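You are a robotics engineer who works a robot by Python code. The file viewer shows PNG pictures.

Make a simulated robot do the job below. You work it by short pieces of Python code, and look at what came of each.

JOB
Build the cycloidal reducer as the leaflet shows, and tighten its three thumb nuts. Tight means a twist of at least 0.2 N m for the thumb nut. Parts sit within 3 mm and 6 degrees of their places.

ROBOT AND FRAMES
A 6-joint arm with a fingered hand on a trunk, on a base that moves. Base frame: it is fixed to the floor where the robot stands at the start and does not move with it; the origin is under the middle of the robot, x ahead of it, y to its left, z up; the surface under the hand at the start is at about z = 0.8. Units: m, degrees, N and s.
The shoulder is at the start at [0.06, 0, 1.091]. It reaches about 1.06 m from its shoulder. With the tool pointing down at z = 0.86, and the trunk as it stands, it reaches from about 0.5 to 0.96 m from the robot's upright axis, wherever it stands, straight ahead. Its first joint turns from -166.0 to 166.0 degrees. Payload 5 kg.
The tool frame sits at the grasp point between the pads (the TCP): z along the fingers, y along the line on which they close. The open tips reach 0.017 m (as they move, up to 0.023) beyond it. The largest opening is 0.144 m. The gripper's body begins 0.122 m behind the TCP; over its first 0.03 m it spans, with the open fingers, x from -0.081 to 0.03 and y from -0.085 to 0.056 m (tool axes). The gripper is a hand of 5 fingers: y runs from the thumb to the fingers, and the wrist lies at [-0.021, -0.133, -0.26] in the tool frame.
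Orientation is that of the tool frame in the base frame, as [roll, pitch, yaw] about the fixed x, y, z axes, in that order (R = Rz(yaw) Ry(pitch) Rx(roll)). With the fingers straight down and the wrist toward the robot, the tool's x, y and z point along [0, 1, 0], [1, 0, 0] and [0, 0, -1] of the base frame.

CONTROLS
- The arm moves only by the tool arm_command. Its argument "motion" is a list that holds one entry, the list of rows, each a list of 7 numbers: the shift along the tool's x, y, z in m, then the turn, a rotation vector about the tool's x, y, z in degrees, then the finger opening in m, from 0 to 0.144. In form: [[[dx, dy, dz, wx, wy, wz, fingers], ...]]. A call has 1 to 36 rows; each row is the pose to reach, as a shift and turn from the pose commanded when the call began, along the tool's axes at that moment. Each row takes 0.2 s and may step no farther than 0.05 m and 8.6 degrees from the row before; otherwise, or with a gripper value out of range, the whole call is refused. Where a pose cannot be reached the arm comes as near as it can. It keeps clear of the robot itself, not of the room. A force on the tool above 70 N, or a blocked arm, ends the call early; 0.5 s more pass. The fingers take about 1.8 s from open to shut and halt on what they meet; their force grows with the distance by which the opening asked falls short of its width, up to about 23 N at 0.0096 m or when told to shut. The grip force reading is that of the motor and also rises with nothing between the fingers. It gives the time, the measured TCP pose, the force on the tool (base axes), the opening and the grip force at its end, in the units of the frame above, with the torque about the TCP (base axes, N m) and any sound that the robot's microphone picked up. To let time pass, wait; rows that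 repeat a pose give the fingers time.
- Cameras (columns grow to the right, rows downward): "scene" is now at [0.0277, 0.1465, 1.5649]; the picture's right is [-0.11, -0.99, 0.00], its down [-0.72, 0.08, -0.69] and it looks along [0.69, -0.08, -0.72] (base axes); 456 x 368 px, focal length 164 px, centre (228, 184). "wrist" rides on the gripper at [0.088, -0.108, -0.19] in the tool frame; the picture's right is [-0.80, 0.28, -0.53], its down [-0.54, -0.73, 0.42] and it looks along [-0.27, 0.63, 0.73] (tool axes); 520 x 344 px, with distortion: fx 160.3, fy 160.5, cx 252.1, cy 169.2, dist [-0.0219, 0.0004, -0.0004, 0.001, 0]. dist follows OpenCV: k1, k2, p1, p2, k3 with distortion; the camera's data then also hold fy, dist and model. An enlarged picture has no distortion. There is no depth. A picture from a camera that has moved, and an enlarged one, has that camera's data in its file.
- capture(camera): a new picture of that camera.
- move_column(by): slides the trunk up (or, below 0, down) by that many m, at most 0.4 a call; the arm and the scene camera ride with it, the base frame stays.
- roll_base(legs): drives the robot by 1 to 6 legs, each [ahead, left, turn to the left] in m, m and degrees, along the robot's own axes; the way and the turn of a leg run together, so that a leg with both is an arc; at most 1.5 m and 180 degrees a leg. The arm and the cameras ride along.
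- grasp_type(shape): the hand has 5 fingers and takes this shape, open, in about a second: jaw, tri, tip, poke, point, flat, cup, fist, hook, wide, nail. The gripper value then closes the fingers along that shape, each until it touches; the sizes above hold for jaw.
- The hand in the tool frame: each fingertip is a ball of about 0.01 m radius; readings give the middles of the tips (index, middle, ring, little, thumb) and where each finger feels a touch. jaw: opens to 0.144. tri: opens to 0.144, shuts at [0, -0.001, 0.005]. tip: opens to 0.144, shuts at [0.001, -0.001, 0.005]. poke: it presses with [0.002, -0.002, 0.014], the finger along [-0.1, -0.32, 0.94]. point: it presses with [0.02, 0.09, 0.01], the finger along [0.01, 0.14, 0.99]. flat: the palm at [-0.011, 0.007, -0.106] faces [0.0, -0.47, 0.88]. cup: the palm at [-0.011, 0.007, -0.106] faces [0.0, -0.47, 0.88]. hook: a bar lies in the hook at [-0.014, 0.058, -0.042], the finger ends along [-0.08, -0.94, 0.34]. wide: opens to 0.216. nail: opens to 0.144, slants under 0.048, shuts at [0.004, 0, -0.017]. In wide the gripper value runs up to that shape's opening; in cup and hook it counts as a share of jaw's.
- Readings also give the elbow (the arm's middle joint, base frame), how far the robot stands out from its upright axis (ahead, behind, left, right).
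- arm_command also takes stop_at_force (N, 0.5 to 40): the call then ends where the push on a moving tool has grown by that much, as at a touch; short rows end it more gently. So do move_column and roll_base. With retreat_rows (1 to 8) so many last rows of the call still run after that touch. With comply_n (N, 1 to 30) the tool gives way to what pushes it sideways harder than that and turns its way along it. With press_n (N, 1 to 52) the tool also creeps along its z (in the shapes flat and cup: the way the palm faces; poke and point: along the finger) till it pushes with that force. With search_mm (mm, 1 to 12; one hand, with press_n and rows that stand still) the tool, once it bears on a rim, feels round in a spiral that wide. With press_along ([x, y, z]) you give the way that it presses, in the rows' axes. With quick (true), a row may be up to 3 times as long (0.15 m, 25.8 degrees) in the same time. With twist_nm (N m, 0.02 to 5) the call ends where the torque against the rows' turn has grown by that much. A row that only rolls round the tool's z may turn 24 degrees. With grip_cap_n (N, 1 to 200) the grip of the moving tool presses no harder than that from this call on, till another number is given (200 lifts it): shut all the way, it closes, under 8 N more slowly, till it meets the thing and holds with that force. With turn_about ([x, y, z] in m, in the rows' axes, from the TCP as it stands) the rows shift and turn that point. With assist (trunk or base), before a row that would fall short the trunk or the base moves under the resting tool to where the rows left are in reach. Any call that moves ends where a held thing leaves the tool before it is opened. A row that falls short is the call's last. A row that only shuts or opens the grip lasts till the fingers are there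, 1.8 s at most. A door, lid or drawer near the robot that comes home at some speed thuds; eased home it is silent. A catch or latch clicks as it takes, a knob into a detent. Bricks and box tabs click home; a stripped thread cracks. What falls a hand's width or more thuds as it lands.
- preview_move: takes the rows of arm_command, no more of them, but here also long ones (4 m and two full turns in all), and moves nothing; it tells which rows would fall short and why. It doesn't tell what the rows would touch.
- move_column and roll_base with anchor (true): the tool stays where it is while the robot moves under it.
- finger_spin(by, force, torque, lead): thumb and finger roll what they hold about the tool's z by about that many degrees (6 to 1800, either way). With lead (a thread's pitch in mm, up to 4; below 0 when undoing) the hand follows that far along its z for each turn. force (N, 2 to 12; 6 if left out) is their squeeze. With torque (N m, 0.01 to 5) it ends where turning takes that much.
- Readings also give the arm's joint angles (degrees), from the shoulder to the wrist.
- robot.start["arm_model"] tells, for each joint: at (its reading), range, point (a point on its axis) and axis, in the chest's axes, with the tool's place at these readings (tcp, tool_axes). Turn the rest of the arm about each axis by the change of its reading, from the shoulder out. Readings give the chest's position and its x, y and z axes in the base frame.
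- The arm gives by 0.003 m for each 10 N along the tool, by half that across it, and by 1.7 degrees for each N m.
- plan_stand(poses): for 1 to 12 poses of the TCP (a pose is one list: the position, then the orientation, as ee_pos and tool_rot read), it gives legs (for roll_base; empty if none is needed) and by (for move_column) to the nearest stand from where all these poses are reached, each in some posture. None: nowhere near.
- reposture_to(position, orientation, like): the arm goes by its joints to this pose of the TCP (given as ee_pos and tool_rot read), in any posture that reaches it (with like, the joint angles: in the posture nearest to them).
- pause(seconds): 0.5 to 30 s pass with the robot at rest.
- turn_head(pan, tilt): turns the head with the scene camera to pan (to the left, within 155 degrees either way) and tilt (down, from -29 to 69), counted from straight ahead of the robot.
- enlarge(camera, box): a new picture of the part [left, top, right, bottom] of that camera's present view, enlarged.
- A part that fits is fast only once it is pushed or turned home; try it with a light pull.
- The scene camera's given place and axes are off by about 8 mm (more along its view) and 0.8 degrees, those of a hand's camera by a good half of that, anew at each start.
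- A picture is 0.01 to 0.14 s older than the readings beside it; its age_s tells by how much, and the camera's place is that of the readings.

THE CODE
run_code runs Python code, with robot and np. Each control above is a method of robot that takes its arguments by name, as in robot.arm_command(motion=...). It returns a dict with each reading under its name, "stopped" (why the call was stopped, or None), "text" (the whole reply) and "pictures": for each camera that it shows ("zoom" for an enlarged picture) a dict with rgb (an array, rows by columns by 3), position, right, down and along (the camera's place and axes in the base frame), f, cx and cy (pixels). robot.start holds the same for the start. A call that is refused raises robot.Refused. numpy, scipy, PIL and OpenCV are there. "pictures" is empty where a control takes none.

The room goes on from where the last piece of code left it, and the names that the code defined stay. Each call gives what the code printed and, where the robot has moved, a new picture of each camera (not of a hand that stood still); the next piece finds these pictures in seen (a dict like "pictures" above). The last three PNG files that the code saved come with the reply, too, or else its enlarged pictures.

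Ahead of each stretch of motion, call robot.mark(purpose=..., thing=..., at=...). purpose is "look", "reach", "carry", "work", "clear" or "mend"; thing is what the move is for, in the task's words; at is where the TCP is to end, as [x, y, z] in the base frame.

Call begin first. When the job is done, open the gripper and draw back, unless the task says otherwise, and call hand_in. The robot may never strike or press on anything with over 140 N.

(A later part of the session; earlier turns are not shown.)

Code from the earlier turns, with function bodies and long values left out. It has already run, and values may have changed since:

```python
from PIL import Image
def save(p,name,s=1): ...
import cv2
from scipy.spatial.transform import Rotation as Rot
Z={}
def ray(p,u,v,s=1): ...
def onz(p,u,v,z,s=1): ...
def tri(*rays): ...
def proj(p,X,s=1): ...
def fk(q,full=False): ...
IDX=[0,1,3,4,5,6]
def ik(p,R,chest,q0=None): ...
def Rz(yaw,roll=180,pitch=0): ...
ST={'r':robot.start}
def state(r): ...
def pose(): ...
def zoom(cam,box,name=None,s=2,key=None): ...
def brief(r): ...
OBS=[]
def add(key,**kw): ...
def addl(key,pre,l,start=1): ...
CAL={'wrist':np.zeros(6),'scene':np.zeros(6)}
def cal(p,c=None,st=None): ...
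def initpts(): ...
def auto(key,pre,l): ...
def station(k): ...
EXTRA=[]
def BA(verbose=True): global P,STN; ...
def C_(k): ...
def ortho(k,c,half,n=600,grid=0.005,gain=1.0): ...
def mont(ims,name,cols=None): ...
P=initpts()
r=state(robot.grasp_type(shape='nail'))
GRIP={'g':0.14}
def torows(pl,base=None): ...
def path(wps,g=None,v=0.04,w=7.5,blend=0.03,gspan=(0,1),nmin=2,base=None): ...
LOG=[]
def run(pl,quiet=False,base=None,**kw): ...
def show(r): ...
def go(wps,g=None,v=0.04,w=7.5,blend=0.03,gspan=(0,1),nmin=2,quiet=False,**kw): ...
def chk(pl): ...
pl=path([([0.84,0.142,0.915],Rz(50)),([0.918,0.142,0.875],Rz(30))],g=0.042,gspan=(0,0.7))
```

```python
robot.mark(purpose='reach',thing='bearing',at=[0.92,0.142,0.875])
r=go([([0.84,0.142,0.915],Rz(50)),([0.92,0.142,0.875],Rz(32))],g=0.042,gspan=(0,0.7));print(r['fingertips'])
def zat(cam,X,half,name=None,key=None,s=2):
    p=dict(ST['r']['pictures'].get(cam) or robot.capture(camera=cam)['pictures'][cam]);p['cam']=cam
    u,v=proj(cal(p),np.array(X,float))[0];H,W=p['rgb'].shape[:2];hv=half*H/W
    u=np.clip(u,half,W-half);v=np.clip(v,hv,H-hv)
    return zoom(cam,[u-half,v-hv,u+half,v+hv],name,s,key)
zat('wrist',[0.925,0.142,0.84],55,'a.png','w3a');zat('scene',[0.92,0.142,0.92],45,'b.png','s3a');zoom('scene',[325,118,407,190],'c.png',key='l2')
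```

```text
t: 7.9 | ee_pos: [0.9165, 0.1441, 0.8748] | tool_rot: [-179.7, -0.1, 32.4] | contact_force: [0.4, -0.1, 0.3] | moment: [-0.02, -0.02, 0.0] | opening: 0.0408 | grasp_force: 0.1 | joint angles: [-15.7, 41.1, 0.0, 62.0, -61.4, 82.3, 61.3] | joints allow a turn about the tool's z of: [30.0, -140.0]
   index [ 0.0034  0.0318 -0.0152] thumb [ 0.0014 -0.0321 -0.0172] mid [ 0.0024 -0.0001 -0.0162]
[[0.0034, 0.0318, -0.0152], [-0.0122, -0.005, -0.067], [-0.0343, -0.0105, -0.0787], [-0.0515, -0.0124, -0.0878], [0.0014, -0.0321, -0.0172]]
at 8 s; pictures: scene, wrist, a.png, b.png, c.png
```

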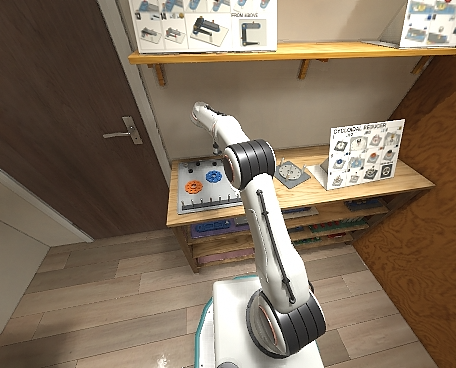

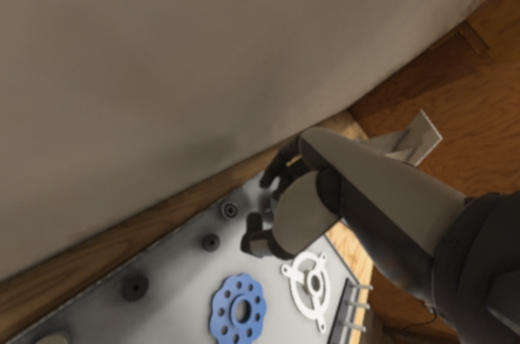

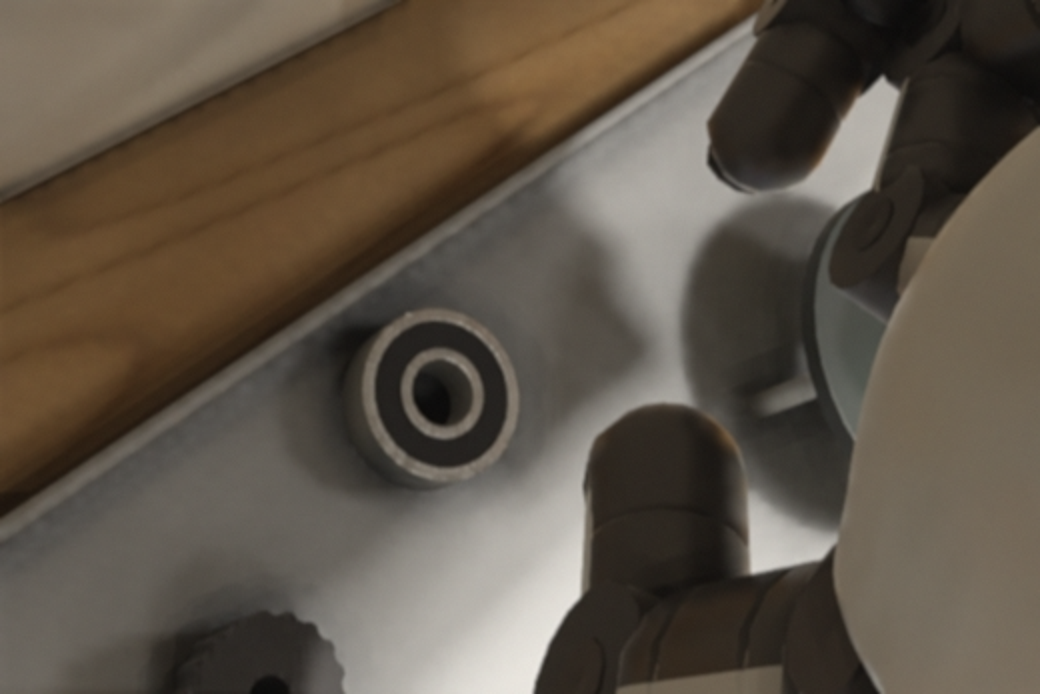

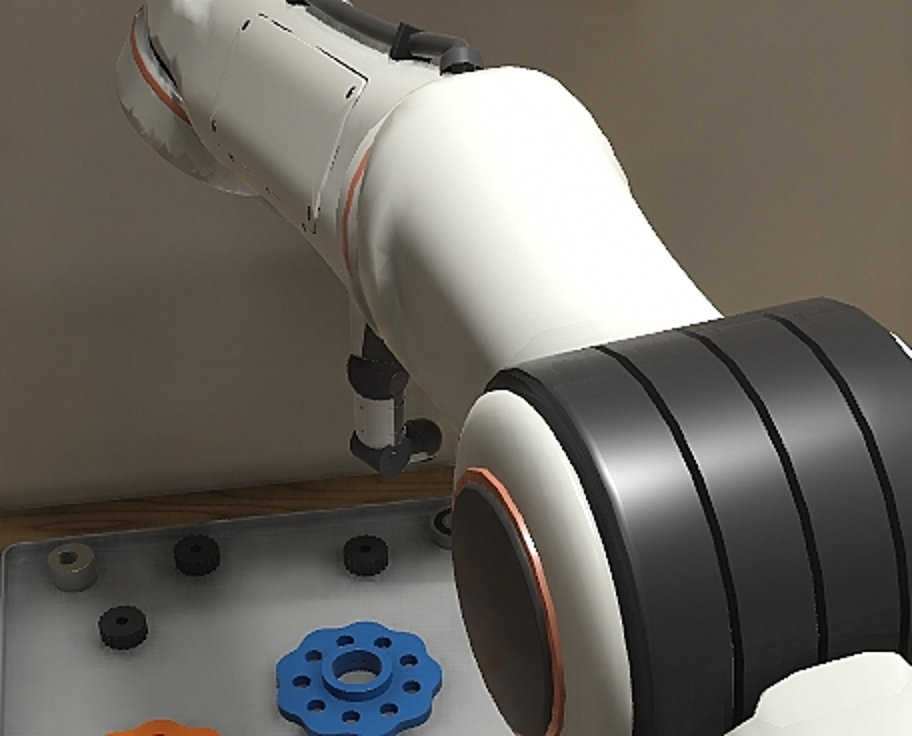

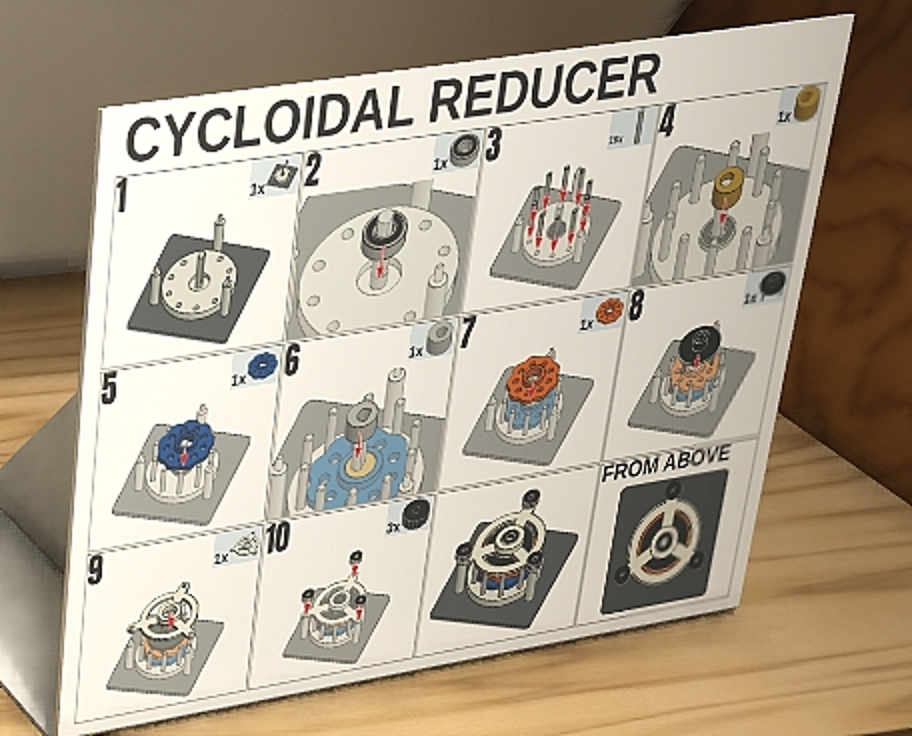

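```python
zoom('scene',[328,130,376,168],'a.png',key='l3');zoom('scene',[358,122,406,160],'b.png',key='l4');zoom('scene',[340,150,396,192],'c.png',key='l5')
zoom('scene',[266,154,316,194],key='s3h');save(Z['s3h'],'z_s3h.png',2)
zoom('wrist',[185,255,295,344],key='w3b');zoom('wrist',[100,215,240,315],key='w3c');zoom('wrist',[265,245,385,340],key='w3d');zoom('wrist',[20,290,106,344],key='w3e')
for k in ['w3b','w3c','w3d','w3e']: save(Z[k],f'z_{k}.png',2)
print(ST['r']['pictures'].keys(),ST['r']['pictures']['wrist']['position'],Z['w3a']['position'],Z['w3e']['position'],seen['wrist']['position'])
print(robot.capture(camera='wrist')['text'])
```

```text
Traceback (most recent call last):
  File "code17", line 5, in <module>
    print(ST['r']['pictures'].keys(),ST['r']['pictures']['wrist']['position'],Z['w3a']['position'],Z['w3e']['position'],seen['wrist']['position'])
                                     ~~~~~~~~~~~~~~~~~~~^^^^^^^^^
KeyError: 'wrist'
at 8 s; pictures: z_w3c.png, z_w3d.png, z_w3e.png
```

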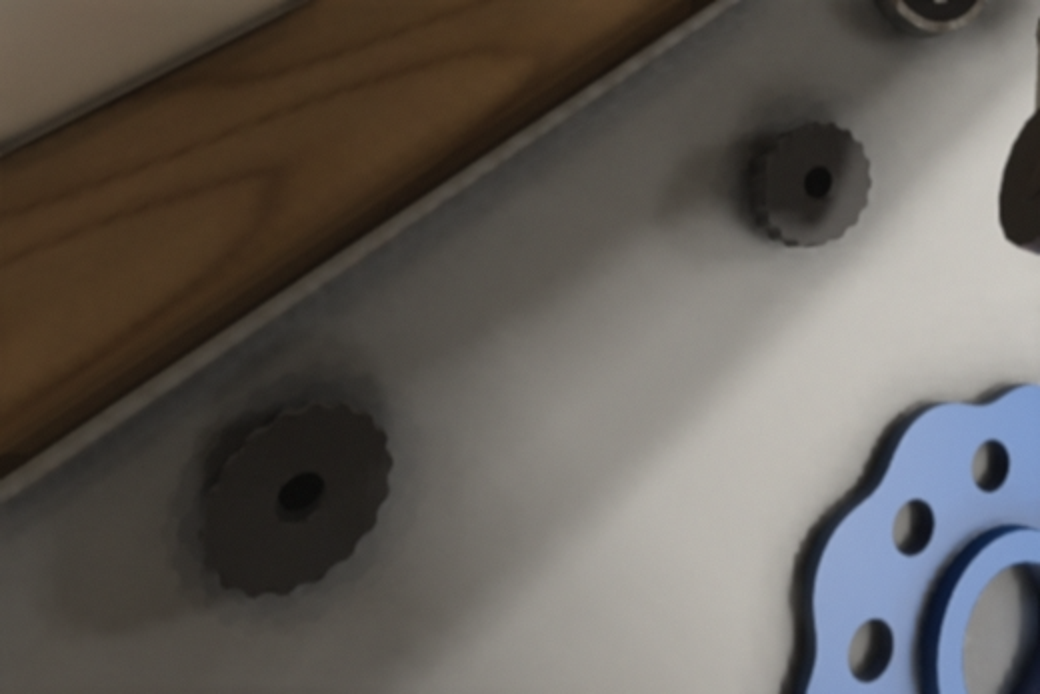

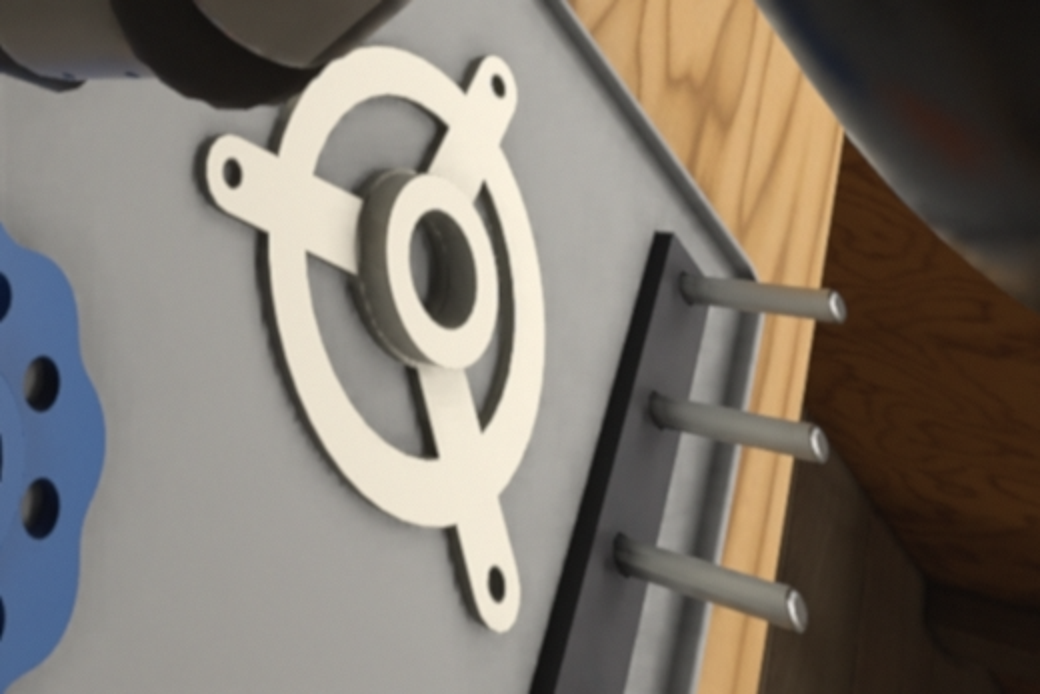

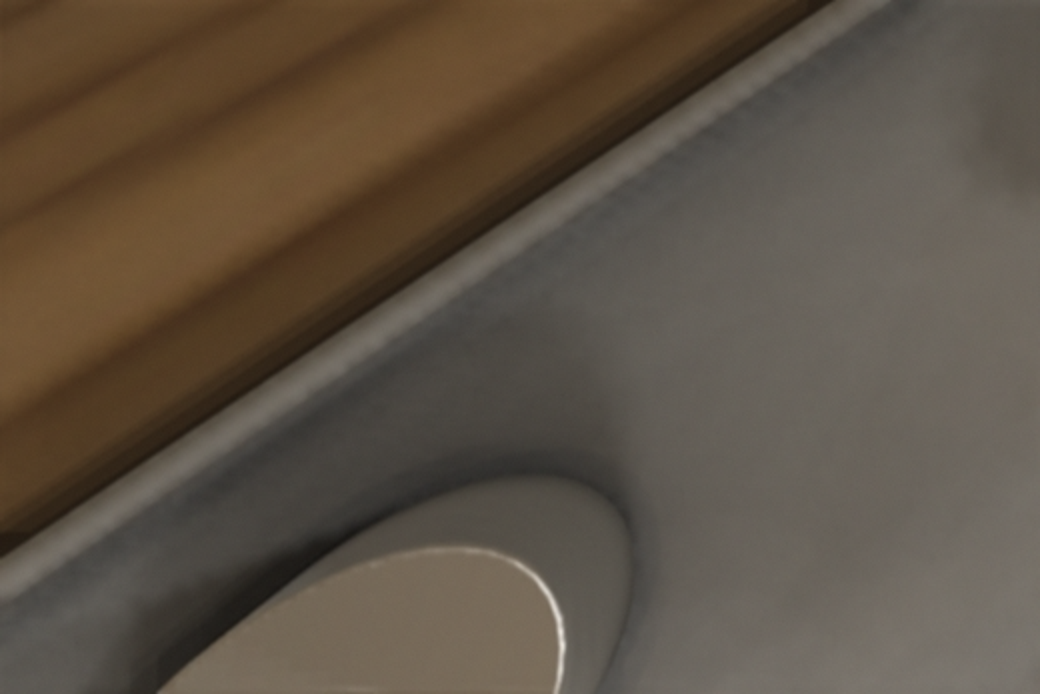

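View /workdir/runs/start0/z_s3h.png

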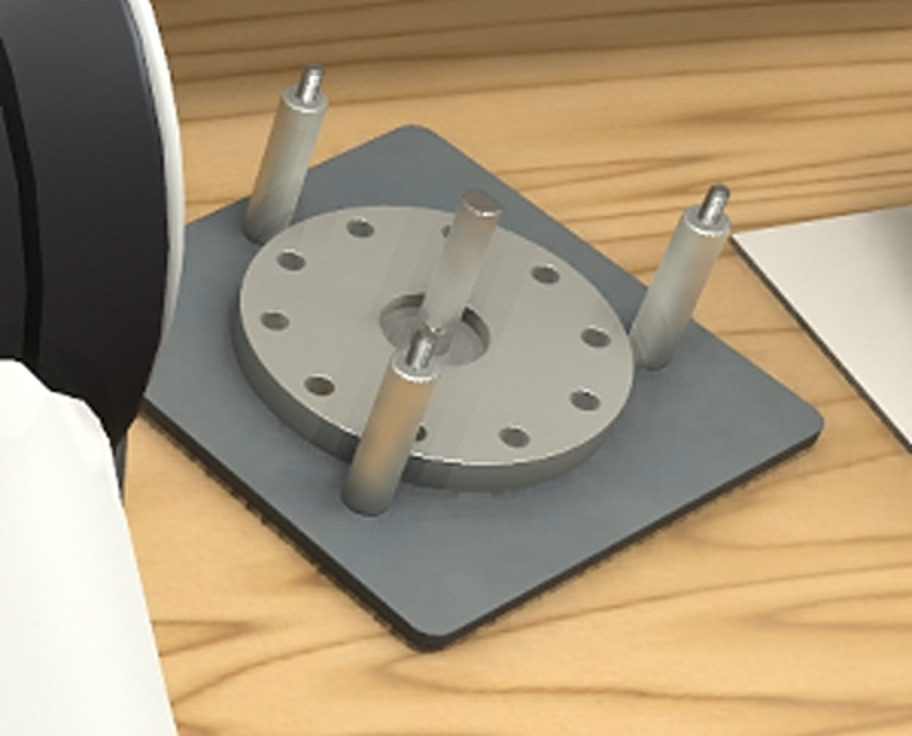

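View /workdir/runs/start0/z_w3b.png

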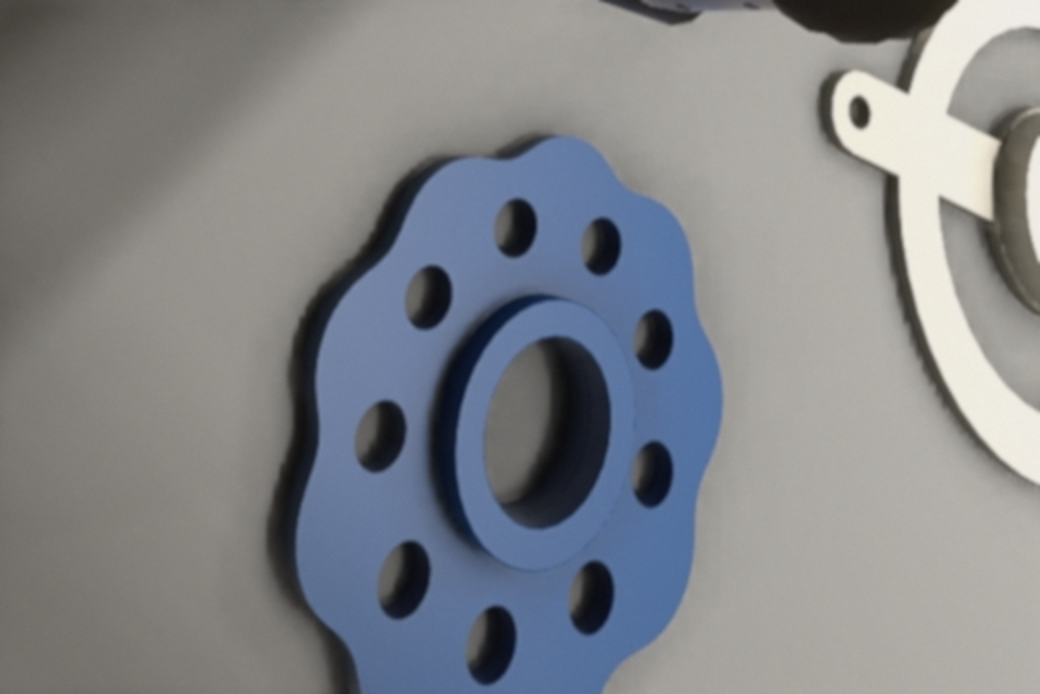

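View /workdir/runs/start0/z_w3c.png

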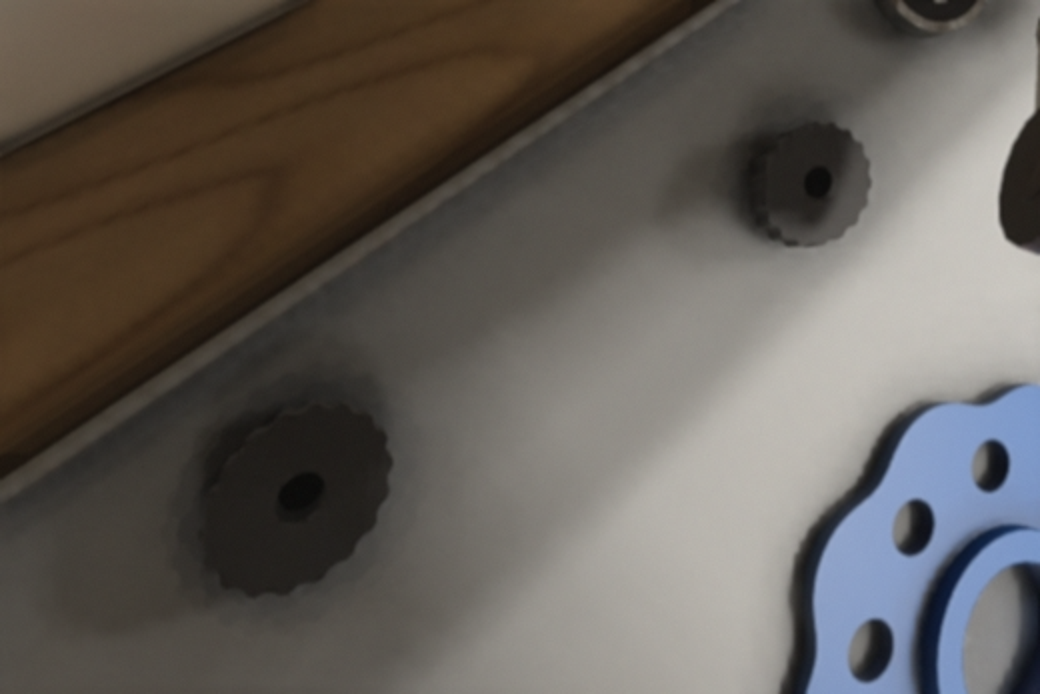

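View /workdir/runs/start0/z_w3d.png

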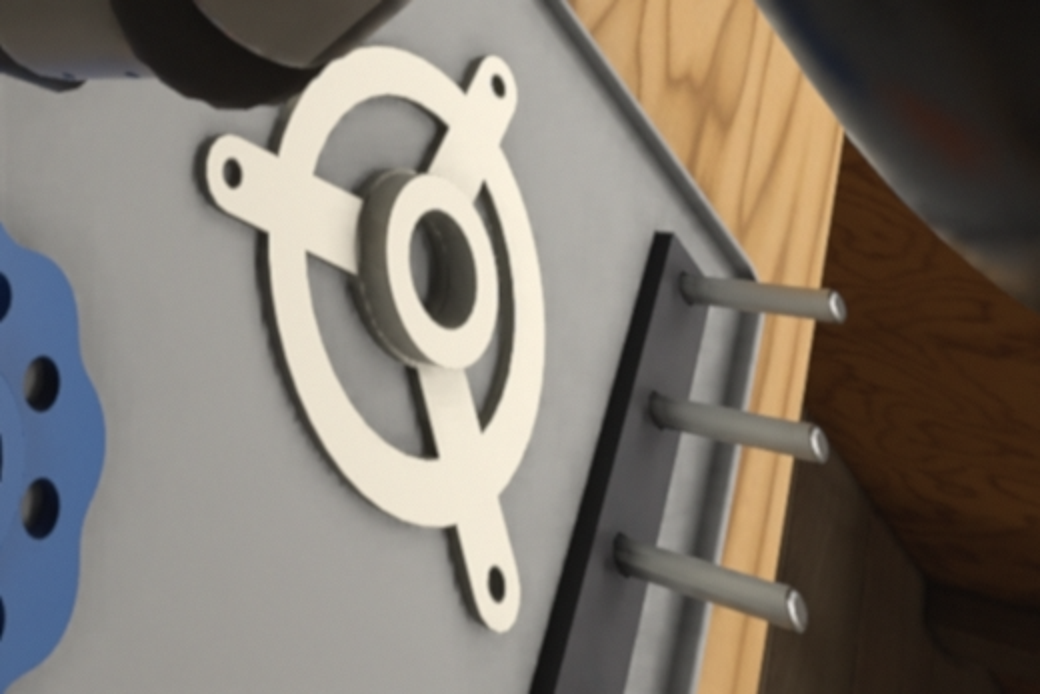

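View /workdir/runs/start0/a.png

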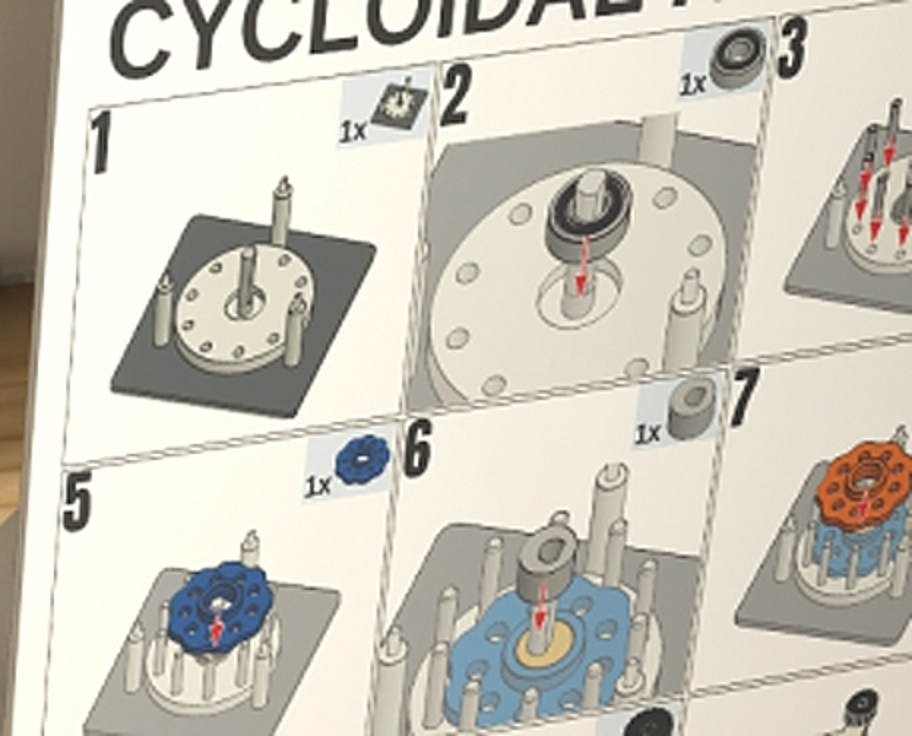

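View /workdir/runs/start0/b.png

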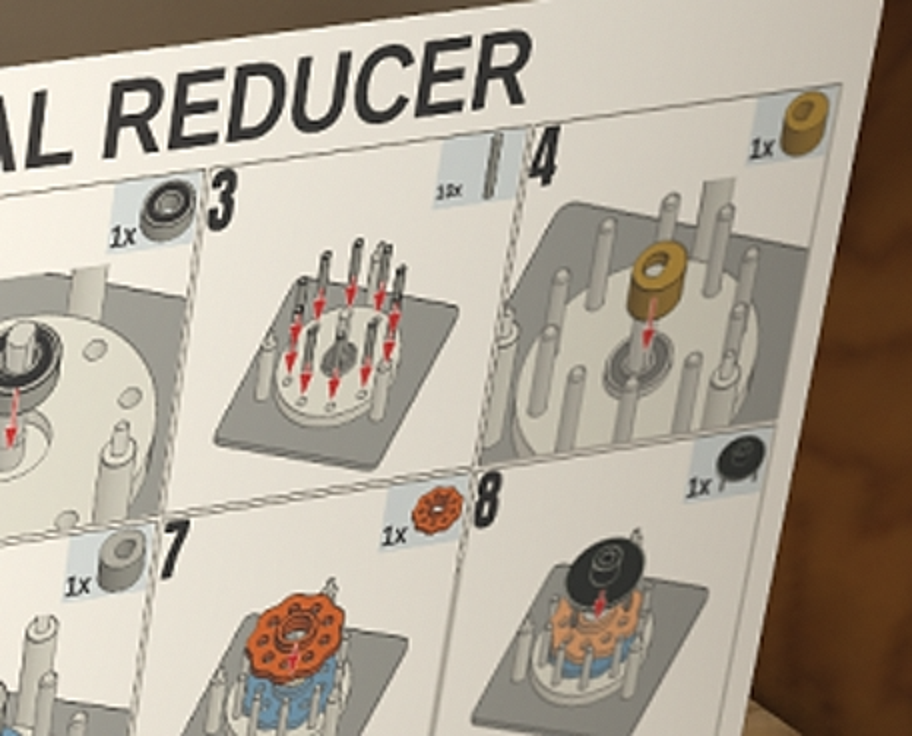

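View /workdir/runs/start0/c.png

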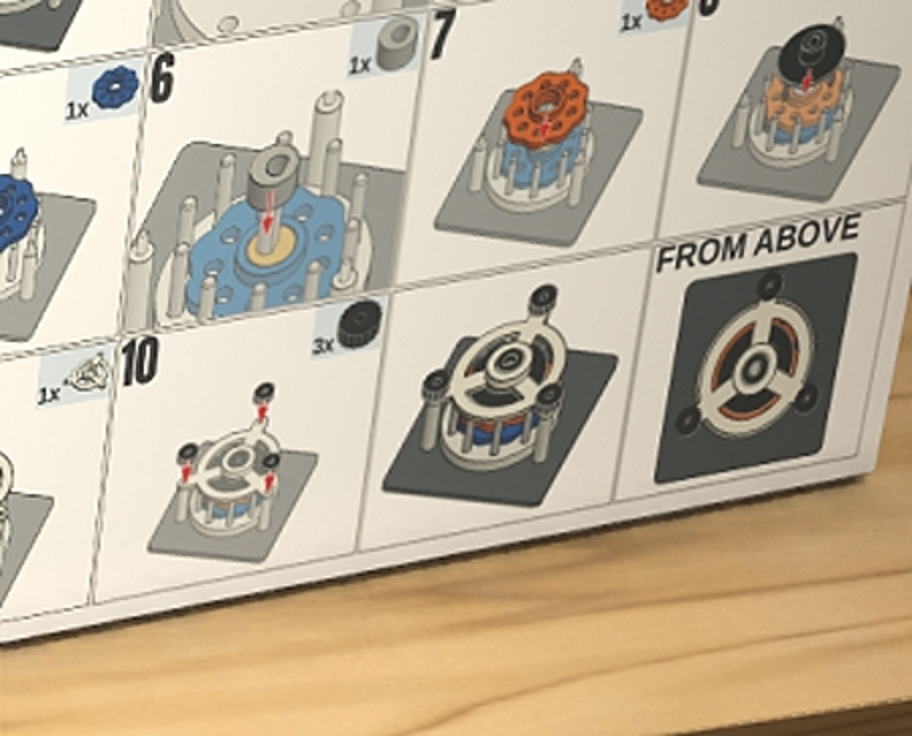

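```python
print(Z['w3a']['position'],Z['w3e']['position'],seen['wrist']['position'])
print(robot.capture(camera='wrist')['text'])
def autoabs(key,pre,l):
    c=[n for n in P if n[0]==pre and n[1:].isdigit()];uv=proj(cal(Z[key]),np.array([P[n] for n in c]),2)
    for x in l:
        d=np.linalg.norm(uv-x,axis=1);OBS.append((key,c[np.argmin(d)],tuple(x)));print(c[np.argmin(d)],round(d.min()),end=', ')
autoabs('w3b','b',[(516,228),(601,246),(653,339),(653,474),(591,597),(491,645),(404,579),(381,436),(428,297)])
add('w3b',c1=(859,112));add('w3c',n2=(300,493),n3=(818,182));add('w3d',c1=(233,173),c2=(498,85),c3=(497,584),p10=(837,305),p9=(819,442),p8=(796,608));add('w3a',brg=(442,393))
add('s3h',h1=(360,228),h2=(291,260),h3=(274,320),h4=(319,384),h6=(514,436),h7=(585,400),h8=(595,337),h9=(545,274),sh=(482,203),tA=(314,70),tB=(424,337),tC=(718,192))
add('s0c',h1=(391,236),h2=(341,259),h3=(325,301),h4=(350,345),h6=(477,380),h7=(526,356),h8=(539,312),h9=(512,268),sh=(452,225),tA=(351,134),tB=(402,317))
add('w2h',h6=(512,435),h7=(585,429),h8=(618,348),sh=(679,198),tB=(592,365))
BA()
for n in P:
    if n[0] in 'hstpnyg' or n=='brg': print(n,P[n])
```

```text
[0.9348 0.2805 1.0659] [0.9348 0.2805 1.0659] [0.9348 0.2805 1.0659]
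taken
b3 43, b4 44, b5 41, b6 53, b7 54, b8 65, b9 54, b1 59, b2 47, wrist [-5.5908 -0.1506 -2.5025] [ 0.0897 -0.5873  0.5927] sd [2.0658 1.6737 2.4031] [0.1019 0.0959 0.1478]
scene [-2.9057 -4.5125  2.1129] [-0.4602 -0.123   0.1158] sd [2.1463 2.657  2.7118] [0.0927 0.1134 0.1586]
s0a 0.5; s0b 0.52; s0c 0.53; s2a 0.5; s3h 0.52; w0b 0.59; w0c 0.65; w0d 0.3; w1a 1.08; w1b 0.43; w1c 0.4; w2a 0.34; w2b 0.61; w2c 0.17; w2d 0.34; w2e 0.3; w2f 0.37; w2g 0.28; w2h 0.6; w3a 0.08; w3b 0.21; w3c 0.32; w3d 0.38; 
scene [0.0277 0.1465 1.5649] [-0.0261  0.0853  0.0688] [-0.0126  0.0163 -0.0092]
scene [0.1488 0.2067 1.4247] [-0.0167 -0.0381 -0.1032] [ 0.0101 -0.0035 -0.0027]
scene [0.1504 0.2073 1.4246] [ 0.055  -0.0407  0.0369] [ 0.0035 -0.0106  0.012 ]
wrist [0.429  0.1156 1.2533] [ 0.2606 -0.133  -0.5458] [-0.0356  0.0287 -0.1001]
wrist [0.5513 0.1743 1.1119] [-0.5665  0.2706  1.2054] [ 0.0207 -0.0879  0.0616]
wrist [0.5513 0.1745 1.2528] [ 0.1149 -0.1122  0.293 ] [-0.0329  0.017  -0.0298]
wrist [0.9348 0.2805 1.0659] [ 0.0481 -0.0123 -0.537 ] [ 0.0507 -0.0421  0.0461]
brg [0.9293 0.149  0.8072]
gc [0.914  0.3737 0.8136]
h1 [ 0.8329 -0.2     0.809 ]
h2 [ 0.8186 -0.1722  0.8108]
h3 [ 0.7933 -0.1583  0.81  ]
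h4 [ 0.7646 -0.1623  0.8098]
h6 [ 0.7366 -0.2114  0.8097]
h7 [ 0.7489 -0.238   0.8096]
h8 [ 0.7754 -0.2524  0.8093]
h9 [ 0.8054 -0.2493  0.8088]
hub [0.8733 0.054  0.8526]
n1 [0.8585 0.3412 0.8111]
n2 [0.9155 0.3008 0.812 ]
n3 [0.9046 0.204  0.8114]
p1 [0.6131 0.3599 0.8507]
p10 [ 0.6381 -0.0149  0.8478]
p2 [0.6161 0.3184 0.8504]
p3 [0.6189 0.2768 0.8498]
p4 [0.6217 0.2352 0.8494]
p5 [0.6244 0.1935 0.8494]
p6 [0.6272 0.1518 0.8488]
p7 [0.6299 0.1101 0.8485]
p8 [0.6328 0.0685 0.8482]
p9 [0.6355 0.0269 0.8482]
sh [ 0.7838 -0.2054  0.8595]
tA [ 0.8437 -0.1751  0.8645]
tB [ 0.7267 -0.1656  0.8638]
tC [ 0.7543 -0.2555  0.8834]
yc [0.8496 0.131  0.8136]
at 8 s; pictures: none, as the robot has not moved
```

```python
def lev(ns,s=0.0002):
    def e(D,C):
        z=np.array([D[n][2] for n in ns if n in D]);return (z-z.mean())/s
    return e
EXTRA[:]=[lev([f'p{i}' for i in range(1,11)]),lev([f'b{i}' for i in range(1,10)]+[f'o{i}' for i in range(1,10)]),lev(['c1','c2','c3']),lev(['n1','n2','n3']),lev([f'h{i}' for i in range(1,11)]),lev(['tA','tB','tC']),lev(['yc','gc'],0.0005)]
BA()
for n in P:
    if n[0] in 'hstnyg' or n in('brg','p1','p10','b1','c1'): print(n,P[n])
def draw(k,items,name=None,s=2,gain=1):
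    p=C_(k);im=np.clip(cv2.resize(np.asarray(p['rgb']).astype(np.uint8),None,fx=s,fy=s,interpolation=cv2.INTER_CUBIC).astype(float)*gain,0,255).astype(np.uint8)
    for X,col in items:
        uv=proj(p,np.array(X),s)
        if len(uv)==1: cv2.drawMarker(im,tuple(int(round(a)) for a in uv[0]),col,cv2.MARKER_CROSS,12,1)
        else: cv2.polylines(im,[np.round(uv*16).astype(np.int32)],False,col,1,cv2.LINE_AA,4)
    if name: Image.fromarray(im).save(name)
    return im
def circ(c,r,n=(0,0,1)):
    n=np.array(n,float);n/=np.linalg.norm(n);a=np.cross(n,[0.3,1,0.1]);a/=np.linalg.norm(a);b=np.cross(n,a);t=np.linspace(0,2*np.pi,61)
    return np.array(c)+r*(np.outer(np.cos(t),a)+np.outer(np.sin(t),b))
def tips(k):
    p,R=pose();ft=np.array(ST['r']['fingertips']);o=C_(k)['position'];it=[]
    for f in ft[[0,1,4]]:
        X=p+R@f;it+=[(circ(X,0.01,X-o),(0,255,0)),([X],(0,255,0))]
    return it
zat('wrist',pose()[0]+[0,0,0.02],55,key='w3f');draw('w3f',tips('w3f'),'a.png',gain=1.8)
```

```text
wrist [-6.5543 -0.0442 -3.1295] [ 0.1412 -0.4031  0.3138] sd [2.1169 1.6761 2.4735] [0.0943 0.0744 0.1193]
scene [-4.1562 -3.5591  1.9973] [-0.3838 -0.0164 -0.2279] sd [2.0853 2.635  2.7878] [0.0765 0.106  0.118 ]
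s0a 0.53; s0b 0.55; s0c 0.55; s2a 0.53; s3h 0.52; w0b 0.61; w0c 0.68; w0d 0.31; w1a 1.11; w1b 0.47; w1c 0.41; w2a 0.42; w2b 0.55; w2c 0.19; w2d 0.36; w2e 0.34; w2f 0.45; w2g 0.4; w2h 0.59; w3a 0.05; w3b 0.26; w3c 0.49; w3d 0.45; 
scene [0.0277 0.1465 1.5649] [0.0263 0.1534 0.084 ] [-0.003   0.0094 -0.0017]
scene [0.1488 0.2067 1.4247] [-0.0514 -0.0891 -0.1184] [ 0.003  -0.0015 -0.0059]
scene [0.1504 0.2073 1.4246] [ 0.0356 -0.052   0.0354] [-0.0005 -0.0061  0.0084]
wrist [0.429  0.1156 1.2533] [ 0.357  -0.0756 -0.3982] [-0.0471  0.0308 -0.0753]
wrist [0.5513 0.1743 1.1119] [-0.5165 -0.0149  1.2671] [ 0.001  -0.0772  0.0847]
wrist [0.5513 0.1745 1.2528] [0.0169 0.0921 0.3035] [-0.0188  0.0287 -0.0076]
wrist [0.9348 0.2805 1.0659] [ 0.0573 -0.0098 -0.817 ] [ 0.0394 -0.0802  0.0043]
b1 [0.8231 0.2371 0.8054]
brg [0.9291 0.1491 0.8075]
c1 [0.7842 0.1126 0.8023]
gc [0.9126 0.3736 0.8131]
h1 [ 0.8327 -0.1995  0.8122]
h2 [ 0.8201 -0.1727  0.8122]
h3 [ 0.7938 -0.1583  0.8122]
h4 [ 0.765  -0.1623  0.8122]
h6 [ 0.7373 -0.2116  0.8122]
h7 [ 0.7497 -0.2382  0.8122]
h8 [ 0.7761 -0.2524  0.8122]
h9 [ 0.8055 -0.2488  0.8122]
hub [0.8729 0.0543 0.8539]
n1 [0.8569 0.3408 0.8113]
n2 [0.9151 0.3009 0.8114]
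n3 [0.9044 0.2041 0.8114]
p1 [0.6122 0.3593 0.8496]
p10 [ 0.6382 -0.0154  0.8494]
sh [ 0.7844 -0.2052  0.862 ]
tA [ 0.8452 -0.1751  0.866 ]
tB [ 0.7272 -0.1654  0.866 ]
tC [ 0.7774 -0.2725  0.866 ]
yc [0.8501 0.1308 0.8133]
at 8 s; pictures: a.png
```

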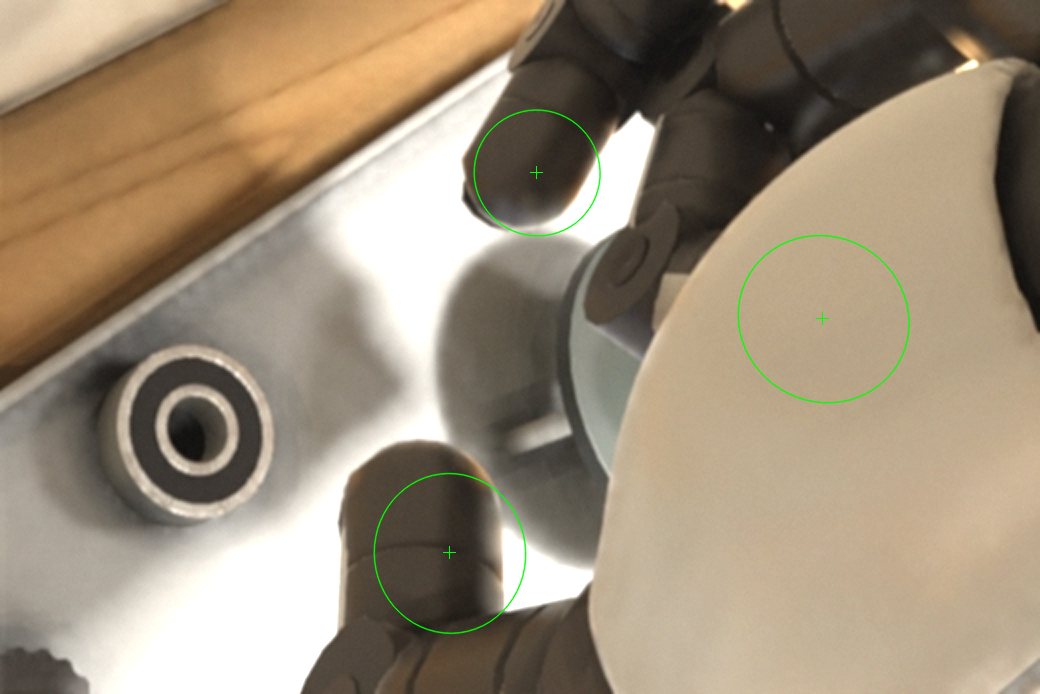

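```python
r=ST['r'];T=fk(r['joint angles']);A=np.array(r['chest axes']).T
print(A@T[:3,3]+r['chest position'],r['ee_pos'],Rot.from_matrix(A@T[:3,:3]).as_euler('xyz',degrees=True),r['tool_rot']);print(r['text'])
for k in ['w0b','w1b','w2b','w3a']:
    p=Z[k];print(k,p['R'].T@(p['position']-p['tcp']),p['R'].T@p['along'],p['R'].T@p['right'])
print(onz(C_('w3a'),442,393,0.8075,2),onz(cal(Z['w3a'],np.zeros(6)),442,393,0.805,2))
```

```text
[0.9172 0.143  0.8758] [0.9165, 0.1441, 0.8748] [-179.8272   -0.1918   32.2108] [-179.7, -0.1, 32.4]
t: 7.9
ee_pos: [0.9165, 0.1441, 0.8748]
tool_rot: [-179.7, -0.1, 32.4]
contact_force: [0.4, -0.1, 0.3]
moment: [-0.02, -0.02, 0.0]
opening: 0.0408
grasp_force: 0.1
shape: nail
fingertips: [[0.0034, 0.0318, -0.0152], [-0.0122, -0.005, -0.067], [-0.0343, -0.0105, -0.0787], [-0.0515, -0.0124, -0.0878], [0.0014, -0.0321, -0.0172]]
joint angles: [-15.7, 41.1, 0.0, 62.0, -61.4, 82.3, 61.3]
elbow: [0.4331, 0.1311, 1.193]
joints allow a turn about the tool's z of: [30.0, -140.0]
trunk travel left (down, up): [-0.36, 0.23]
robot x, y, heading: [0.1216, 0.0624, 0.0]
stands out: [0.855, 0.319, 0.319, 0.319]
chest position: [0.1226, 0.0622, 0.951]
chest axes: [[1.0, 0.0, -0.0016], [0.0, 1.0, -0.0008], [0.0016, 0.0008, 1.0]]
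head pan, tilt: [-6.6, 46.2]
w0b [ 0.0873 -0.1086 -0.1898] [-0.2656  0.6268  0.7325] [-0.7948  0.2876 -0.5344]
w1b [ 0.0871 -0.1091 -0.1886] [-0.2656  0.6266  0.7328] [-0.7963  0.2859 -0.5331]
w2b [ 0.0876 -0.1086 -0.1887] [-0.2657  0.6244  0.7346] [-0.7966  0.2869 -0.5321]
w3a [ 0.0889 -0.1064 -0.1904] [-0.2702  0.6284  0.7295] [-0.7964  0.28   -0.5361]
[0.9291 0.1491 0.8075] [0.9233 0.1382 0.805 ]
at 8 s; pictures: none, as the robot has not moved
```

```python
r=state(robot.pause(seconds=0.5));print(r['text'])
p=robot.capture(camera='wrist')['pictures']['wrist'];t,R=pose();print(p['position'],R.T@(p['position']-t),R.T@p['along'],R.T@p['right'])
```

```text
t: 8.4
ee_pos: [0.9167, 0.1442, 0.8746]
tool_rot: [-179.7, -0.1, 32.4]
contact_force: [-0.4, -0.8, -0.1]
mean force: [0.45, 0.12, 0.07]
moment: [0.01, -0.02, 0.02]
opening: 0.0408
grasp_force: 0.0
shape: nail
fingertips: [[0.0034, 0.0318, -0.0152], [-0.0122, -0.005, -0.067], [-0.0343, -0.0105, -0.0787], [-0.0515, -0.0124, -0.0878], [0.0014, -0.0321, -0.0172]]
joint angles: [-15.7, 41.2, 0.0, 61.9, -61.4, 82.4, 61.2]
elbow: [0.4338, 0.129, 1.1943]
trunk travel left (down, up): [-0.36, 0.23]
robot x, y, heading: [0.1216, 0.0624, 0.0]
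stands out: [0.855, 0.319, 0.319, 0.319]
chest position: [0.1227, 0.0623, 0.951]
chest axes: [[1.0, 0.0, -0.0016], [0.0, 1.0, -0.0009], [0.0016, 0.0009, 1.0]]
head pan, tilt: [-6.6, 46.2]
[0.9351 0.2806 1.0657] [ 0.089  -0.1063 -0.1904] [-0.2706  0.6282  0.7294] [-0.7959  0.2803 -0.5367]
at 8 s; pictures: scene, wrist
```

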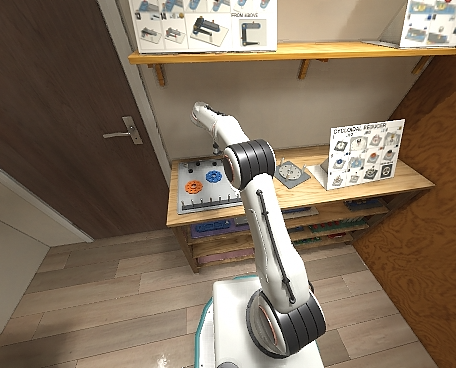

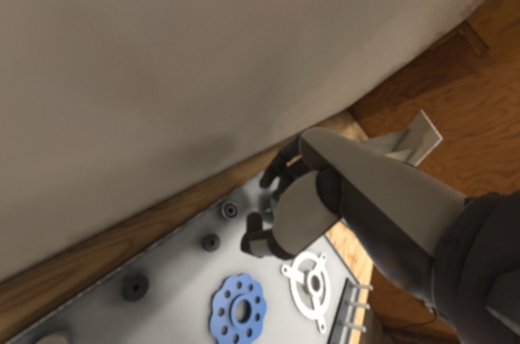

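```python
wk=['w0b','w1b','w2b','w3a']
MT=np.mean([Z[k]['R'].T@(Z[k]['position']-Z[k]['tcp']) for k in wk],0)
MR=Rot.from_matrix([Z[k]['R'].T@np.array([Z[k]['right'],Z[k]['down'],Z[k]['along']]).T for k in wk]).mean().as_matrix();print(MT,MR.T)
for k in ['w2w']: pass
MIX={'a':0.0}
def cal(p,c=None,st=None):
    c=CAL[p['cam']] if c is None else c
    A=np.array([p['right'],p['down'],p['along']],float).T
    U,_,Vt=np.linalg.svd(A);A=U@Vt;o=np.array(p['position'],float)
    if p['cam']=='wrist' and 'tcp' in p and MIX['a']>0:
        a=MIX['a'];o=(1-a)*o+a*(p['tcp']+p['R']@MT);A=Rot.from_rotvec(a*Rot.from_matrix(p['R']@MR@A.T).as_rotvec()).as_matrix()@A
    q=dict(p);q['position']=o+A@c[:3];B=A@Rot.from_rotvec(c[3:]).as_matrix()
    if st is not None:
        q['position']=q['position']+st[:3];B=Rot.from_rotvec(st[3:]).as_matrix()@B
    q['right'],q['down'],q['along']=B.T
    return q
for a in (0.5,1.0):
    MIX['a']=a;print('mix',a);BA();print(P['brg'],P['p1'],P['h1'])
```

```text
[ 0.0877 -0.1082 -0.1894] [[-0.796   0.2851 -0.5339]
 [-0.5433 -0.7254  0.4227]
 [-0.2668  0.6265  0.7323]]
mix 0.5
wrist [-8.293  -0.7732 -3.3326] [ 0.1205 -0.4141  0.2888] sd [2.164  1.7002 2.5371] [0.0932 0.0751 0.1183]
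scene [-6.1175 -2.8872  1.963 ] [-0.37   -0.0089 -0.2433] sd [2.1077 2.6722 2.8008] [0.0733 0.1075 0.1186]
s0a 0.54; s0b 0.55; s0c 0.55; s2a 0.52; s3h 0.52; w0b 0.6; w0c 0.66; w0d 0.32; w1a 1.21; w1b 0.45; w1c 0.41; w2a 0.41; w2b 0.5; w2c 0.2; w2d 0.34; w2e 0.29; w2f 0.43; w2g 0.4; w2h 0.59; w3a 0.26; w3b 0.25; w3c 0.37; w3d 0.46; 
scene [0.0277 0.1465 1.5649] [-0.004   0.1408  0.1076] [-0.0047  0.0099 -0.0004]
scene [0.1488 0.2067 1.4247] [-0.0276 -0.0778 -0.1438] [ 0.0042 -0.0015 -0.0091]
scene [0.1504 0.2073 1.4246] [ 0.0416 -0.0475  0.0353] [-0.0001 -0.0066  0.0105]
wrist [0.429  0.1156 1.2533] [ 0.3004 -0.1454 -0.235 ] [-0.0738  0.0183 -0.0113]
wrist [0.5513 0.1743 1.1119] [-0.5081  0.0524  0.8049] [ 0.0251 -0.0284  0.0879]
wrist [0.5513 0.1745 1.2528] [0.042  0.0942 0.0702] [-0.02    0.0345  0.0092]
wrist [0.9348 0.2805 1.0659] [ 0.0677 -0.0166 -0.4008] [ 0.0125 -0.0943 -0.0815]
[0.9296 0.151  0.8067] [0.6124 0.3613 0.8487] [ 0.8332 -0.1979  0.8115]
mix 1.0
wrist [-10.4556  -1.5345  -3.5397] [ 0.105  -0.4351  0.233 ] sd [2.2203 1.735  2.6036] [0.0943 0.0765 0.1182]
scene [-8.4247 -2.0484  1.9196] [-0.3625  0.0012 -0.2657] sd [2.1437 2.7113 2.8364] [0.072  0.1091 0.1194]
s0a 0.55; s0b 0.54; s0c 0.56; s2a 0.51; s3h 0.52; w0b 0.61; w0c 0.65; w0d 0.32; w1a 1.29; w1b 0.44; w1c 0.42; w2a 0.43; w2b 0.46; w2c 0.2; w2d 0.32; w2e 0.24; w2f 0.4; w2g 0.41; w2h 0.58; w3a 0.47; w3b 0.25; w3c 0.38; w3d 0.51; 
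scene [0.0277 0.1465 1.5649] [-0.0337  0.1325  0.1331] [-0.0063  0.0093  0.0003]
scene [0.1488 0.2067 1.4247] [-0.0037 -0.0707 -0.1698] [ 0.0051 -0.0008 -0.0117]
scene [0.1504 0.2073 1.4246] [ 0.0464 -0.0428  0.0335] [ 0.0006 -0.0066  0.0123]
wrist [0.429  0.1156 1.2533] [ 0.2502 -0.2063 -0.061 ] [-0.0978 -0.0001  0.0249]
wrist [0.5513 0.1743 1.1119] [-0.5067  0.1117  0.3333] [0.0534 0.0126 0.0628]
wrist [0.5513 0.1745 1.2528] [ 0.0724  0.0935 -0.138 ] [-0.0179  0.0327  0.0027]
wrist [0.9348 0.2805 1.0659] [ 0.076  -0.0235 -0.0975] [-0.0123 -0.0848 -0.2225]
[0.93   0.1532 0.8056] [0.6125 0.3636 0.8476] [ 0.8335 -0.196   0.8106]
at 8 s; pictures: none, as the robot has not moved
```

```python
MIX['a']=0.0;BA(False)
HE={'c':np.array([-0.0036,0.0023,-0.001,*CAL['wrist'][3:]])}
def tcam(p):
    """the wrist picture's camera in the tool frame"""
    q={k:v for k,v in p.items() if k not in('tcp','R')};c=HE['c'];q['cam']='tool'
    q['position']=MT+MR@c[:3];q['right'],q['down'],q['along']=(MR@Rot.from_rotvec(c[3:]).as_matrix()).T
    return q
def lcam(p):
    """camera in the frame of the pose reading taken with the picture"""
    p=Z[p] if isinstance(p,str) else p
    q=tcam(p);R=p['R'];q['position']=p['tcp']+R@q['position']
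    for k in('right','down','along'): q[k]=R@q[k]
    q['cam']='local';return q
CAL['tool']=np.zeros(6);CAL['local']=np.zeros(6)
def tipsT(k,ft,r=0.0095):
    q=tcam(Z[k]);it=[]
    for f in ft: f=np.array(f);it+=[(circ(f,r,f-q['position']),(0,255,0)),([f],(0,255,0))]
    return draw(q,it,gain=1.8)
fj=robot.start['fingertips']
Image.fromarray(tipsT('w2e',fj[:3])).save('a.png');Image.fromarray(tipsT('w1c',[fj[4]],0.0105)).save('b.png')
ft=ST['r']['fingertips'];Image.fromarray(tipsT('w3f',[ft[0],ft[4]])).save('c.png')
```

```text
at 8 s; pictures: a.png, b.png, c.png
```

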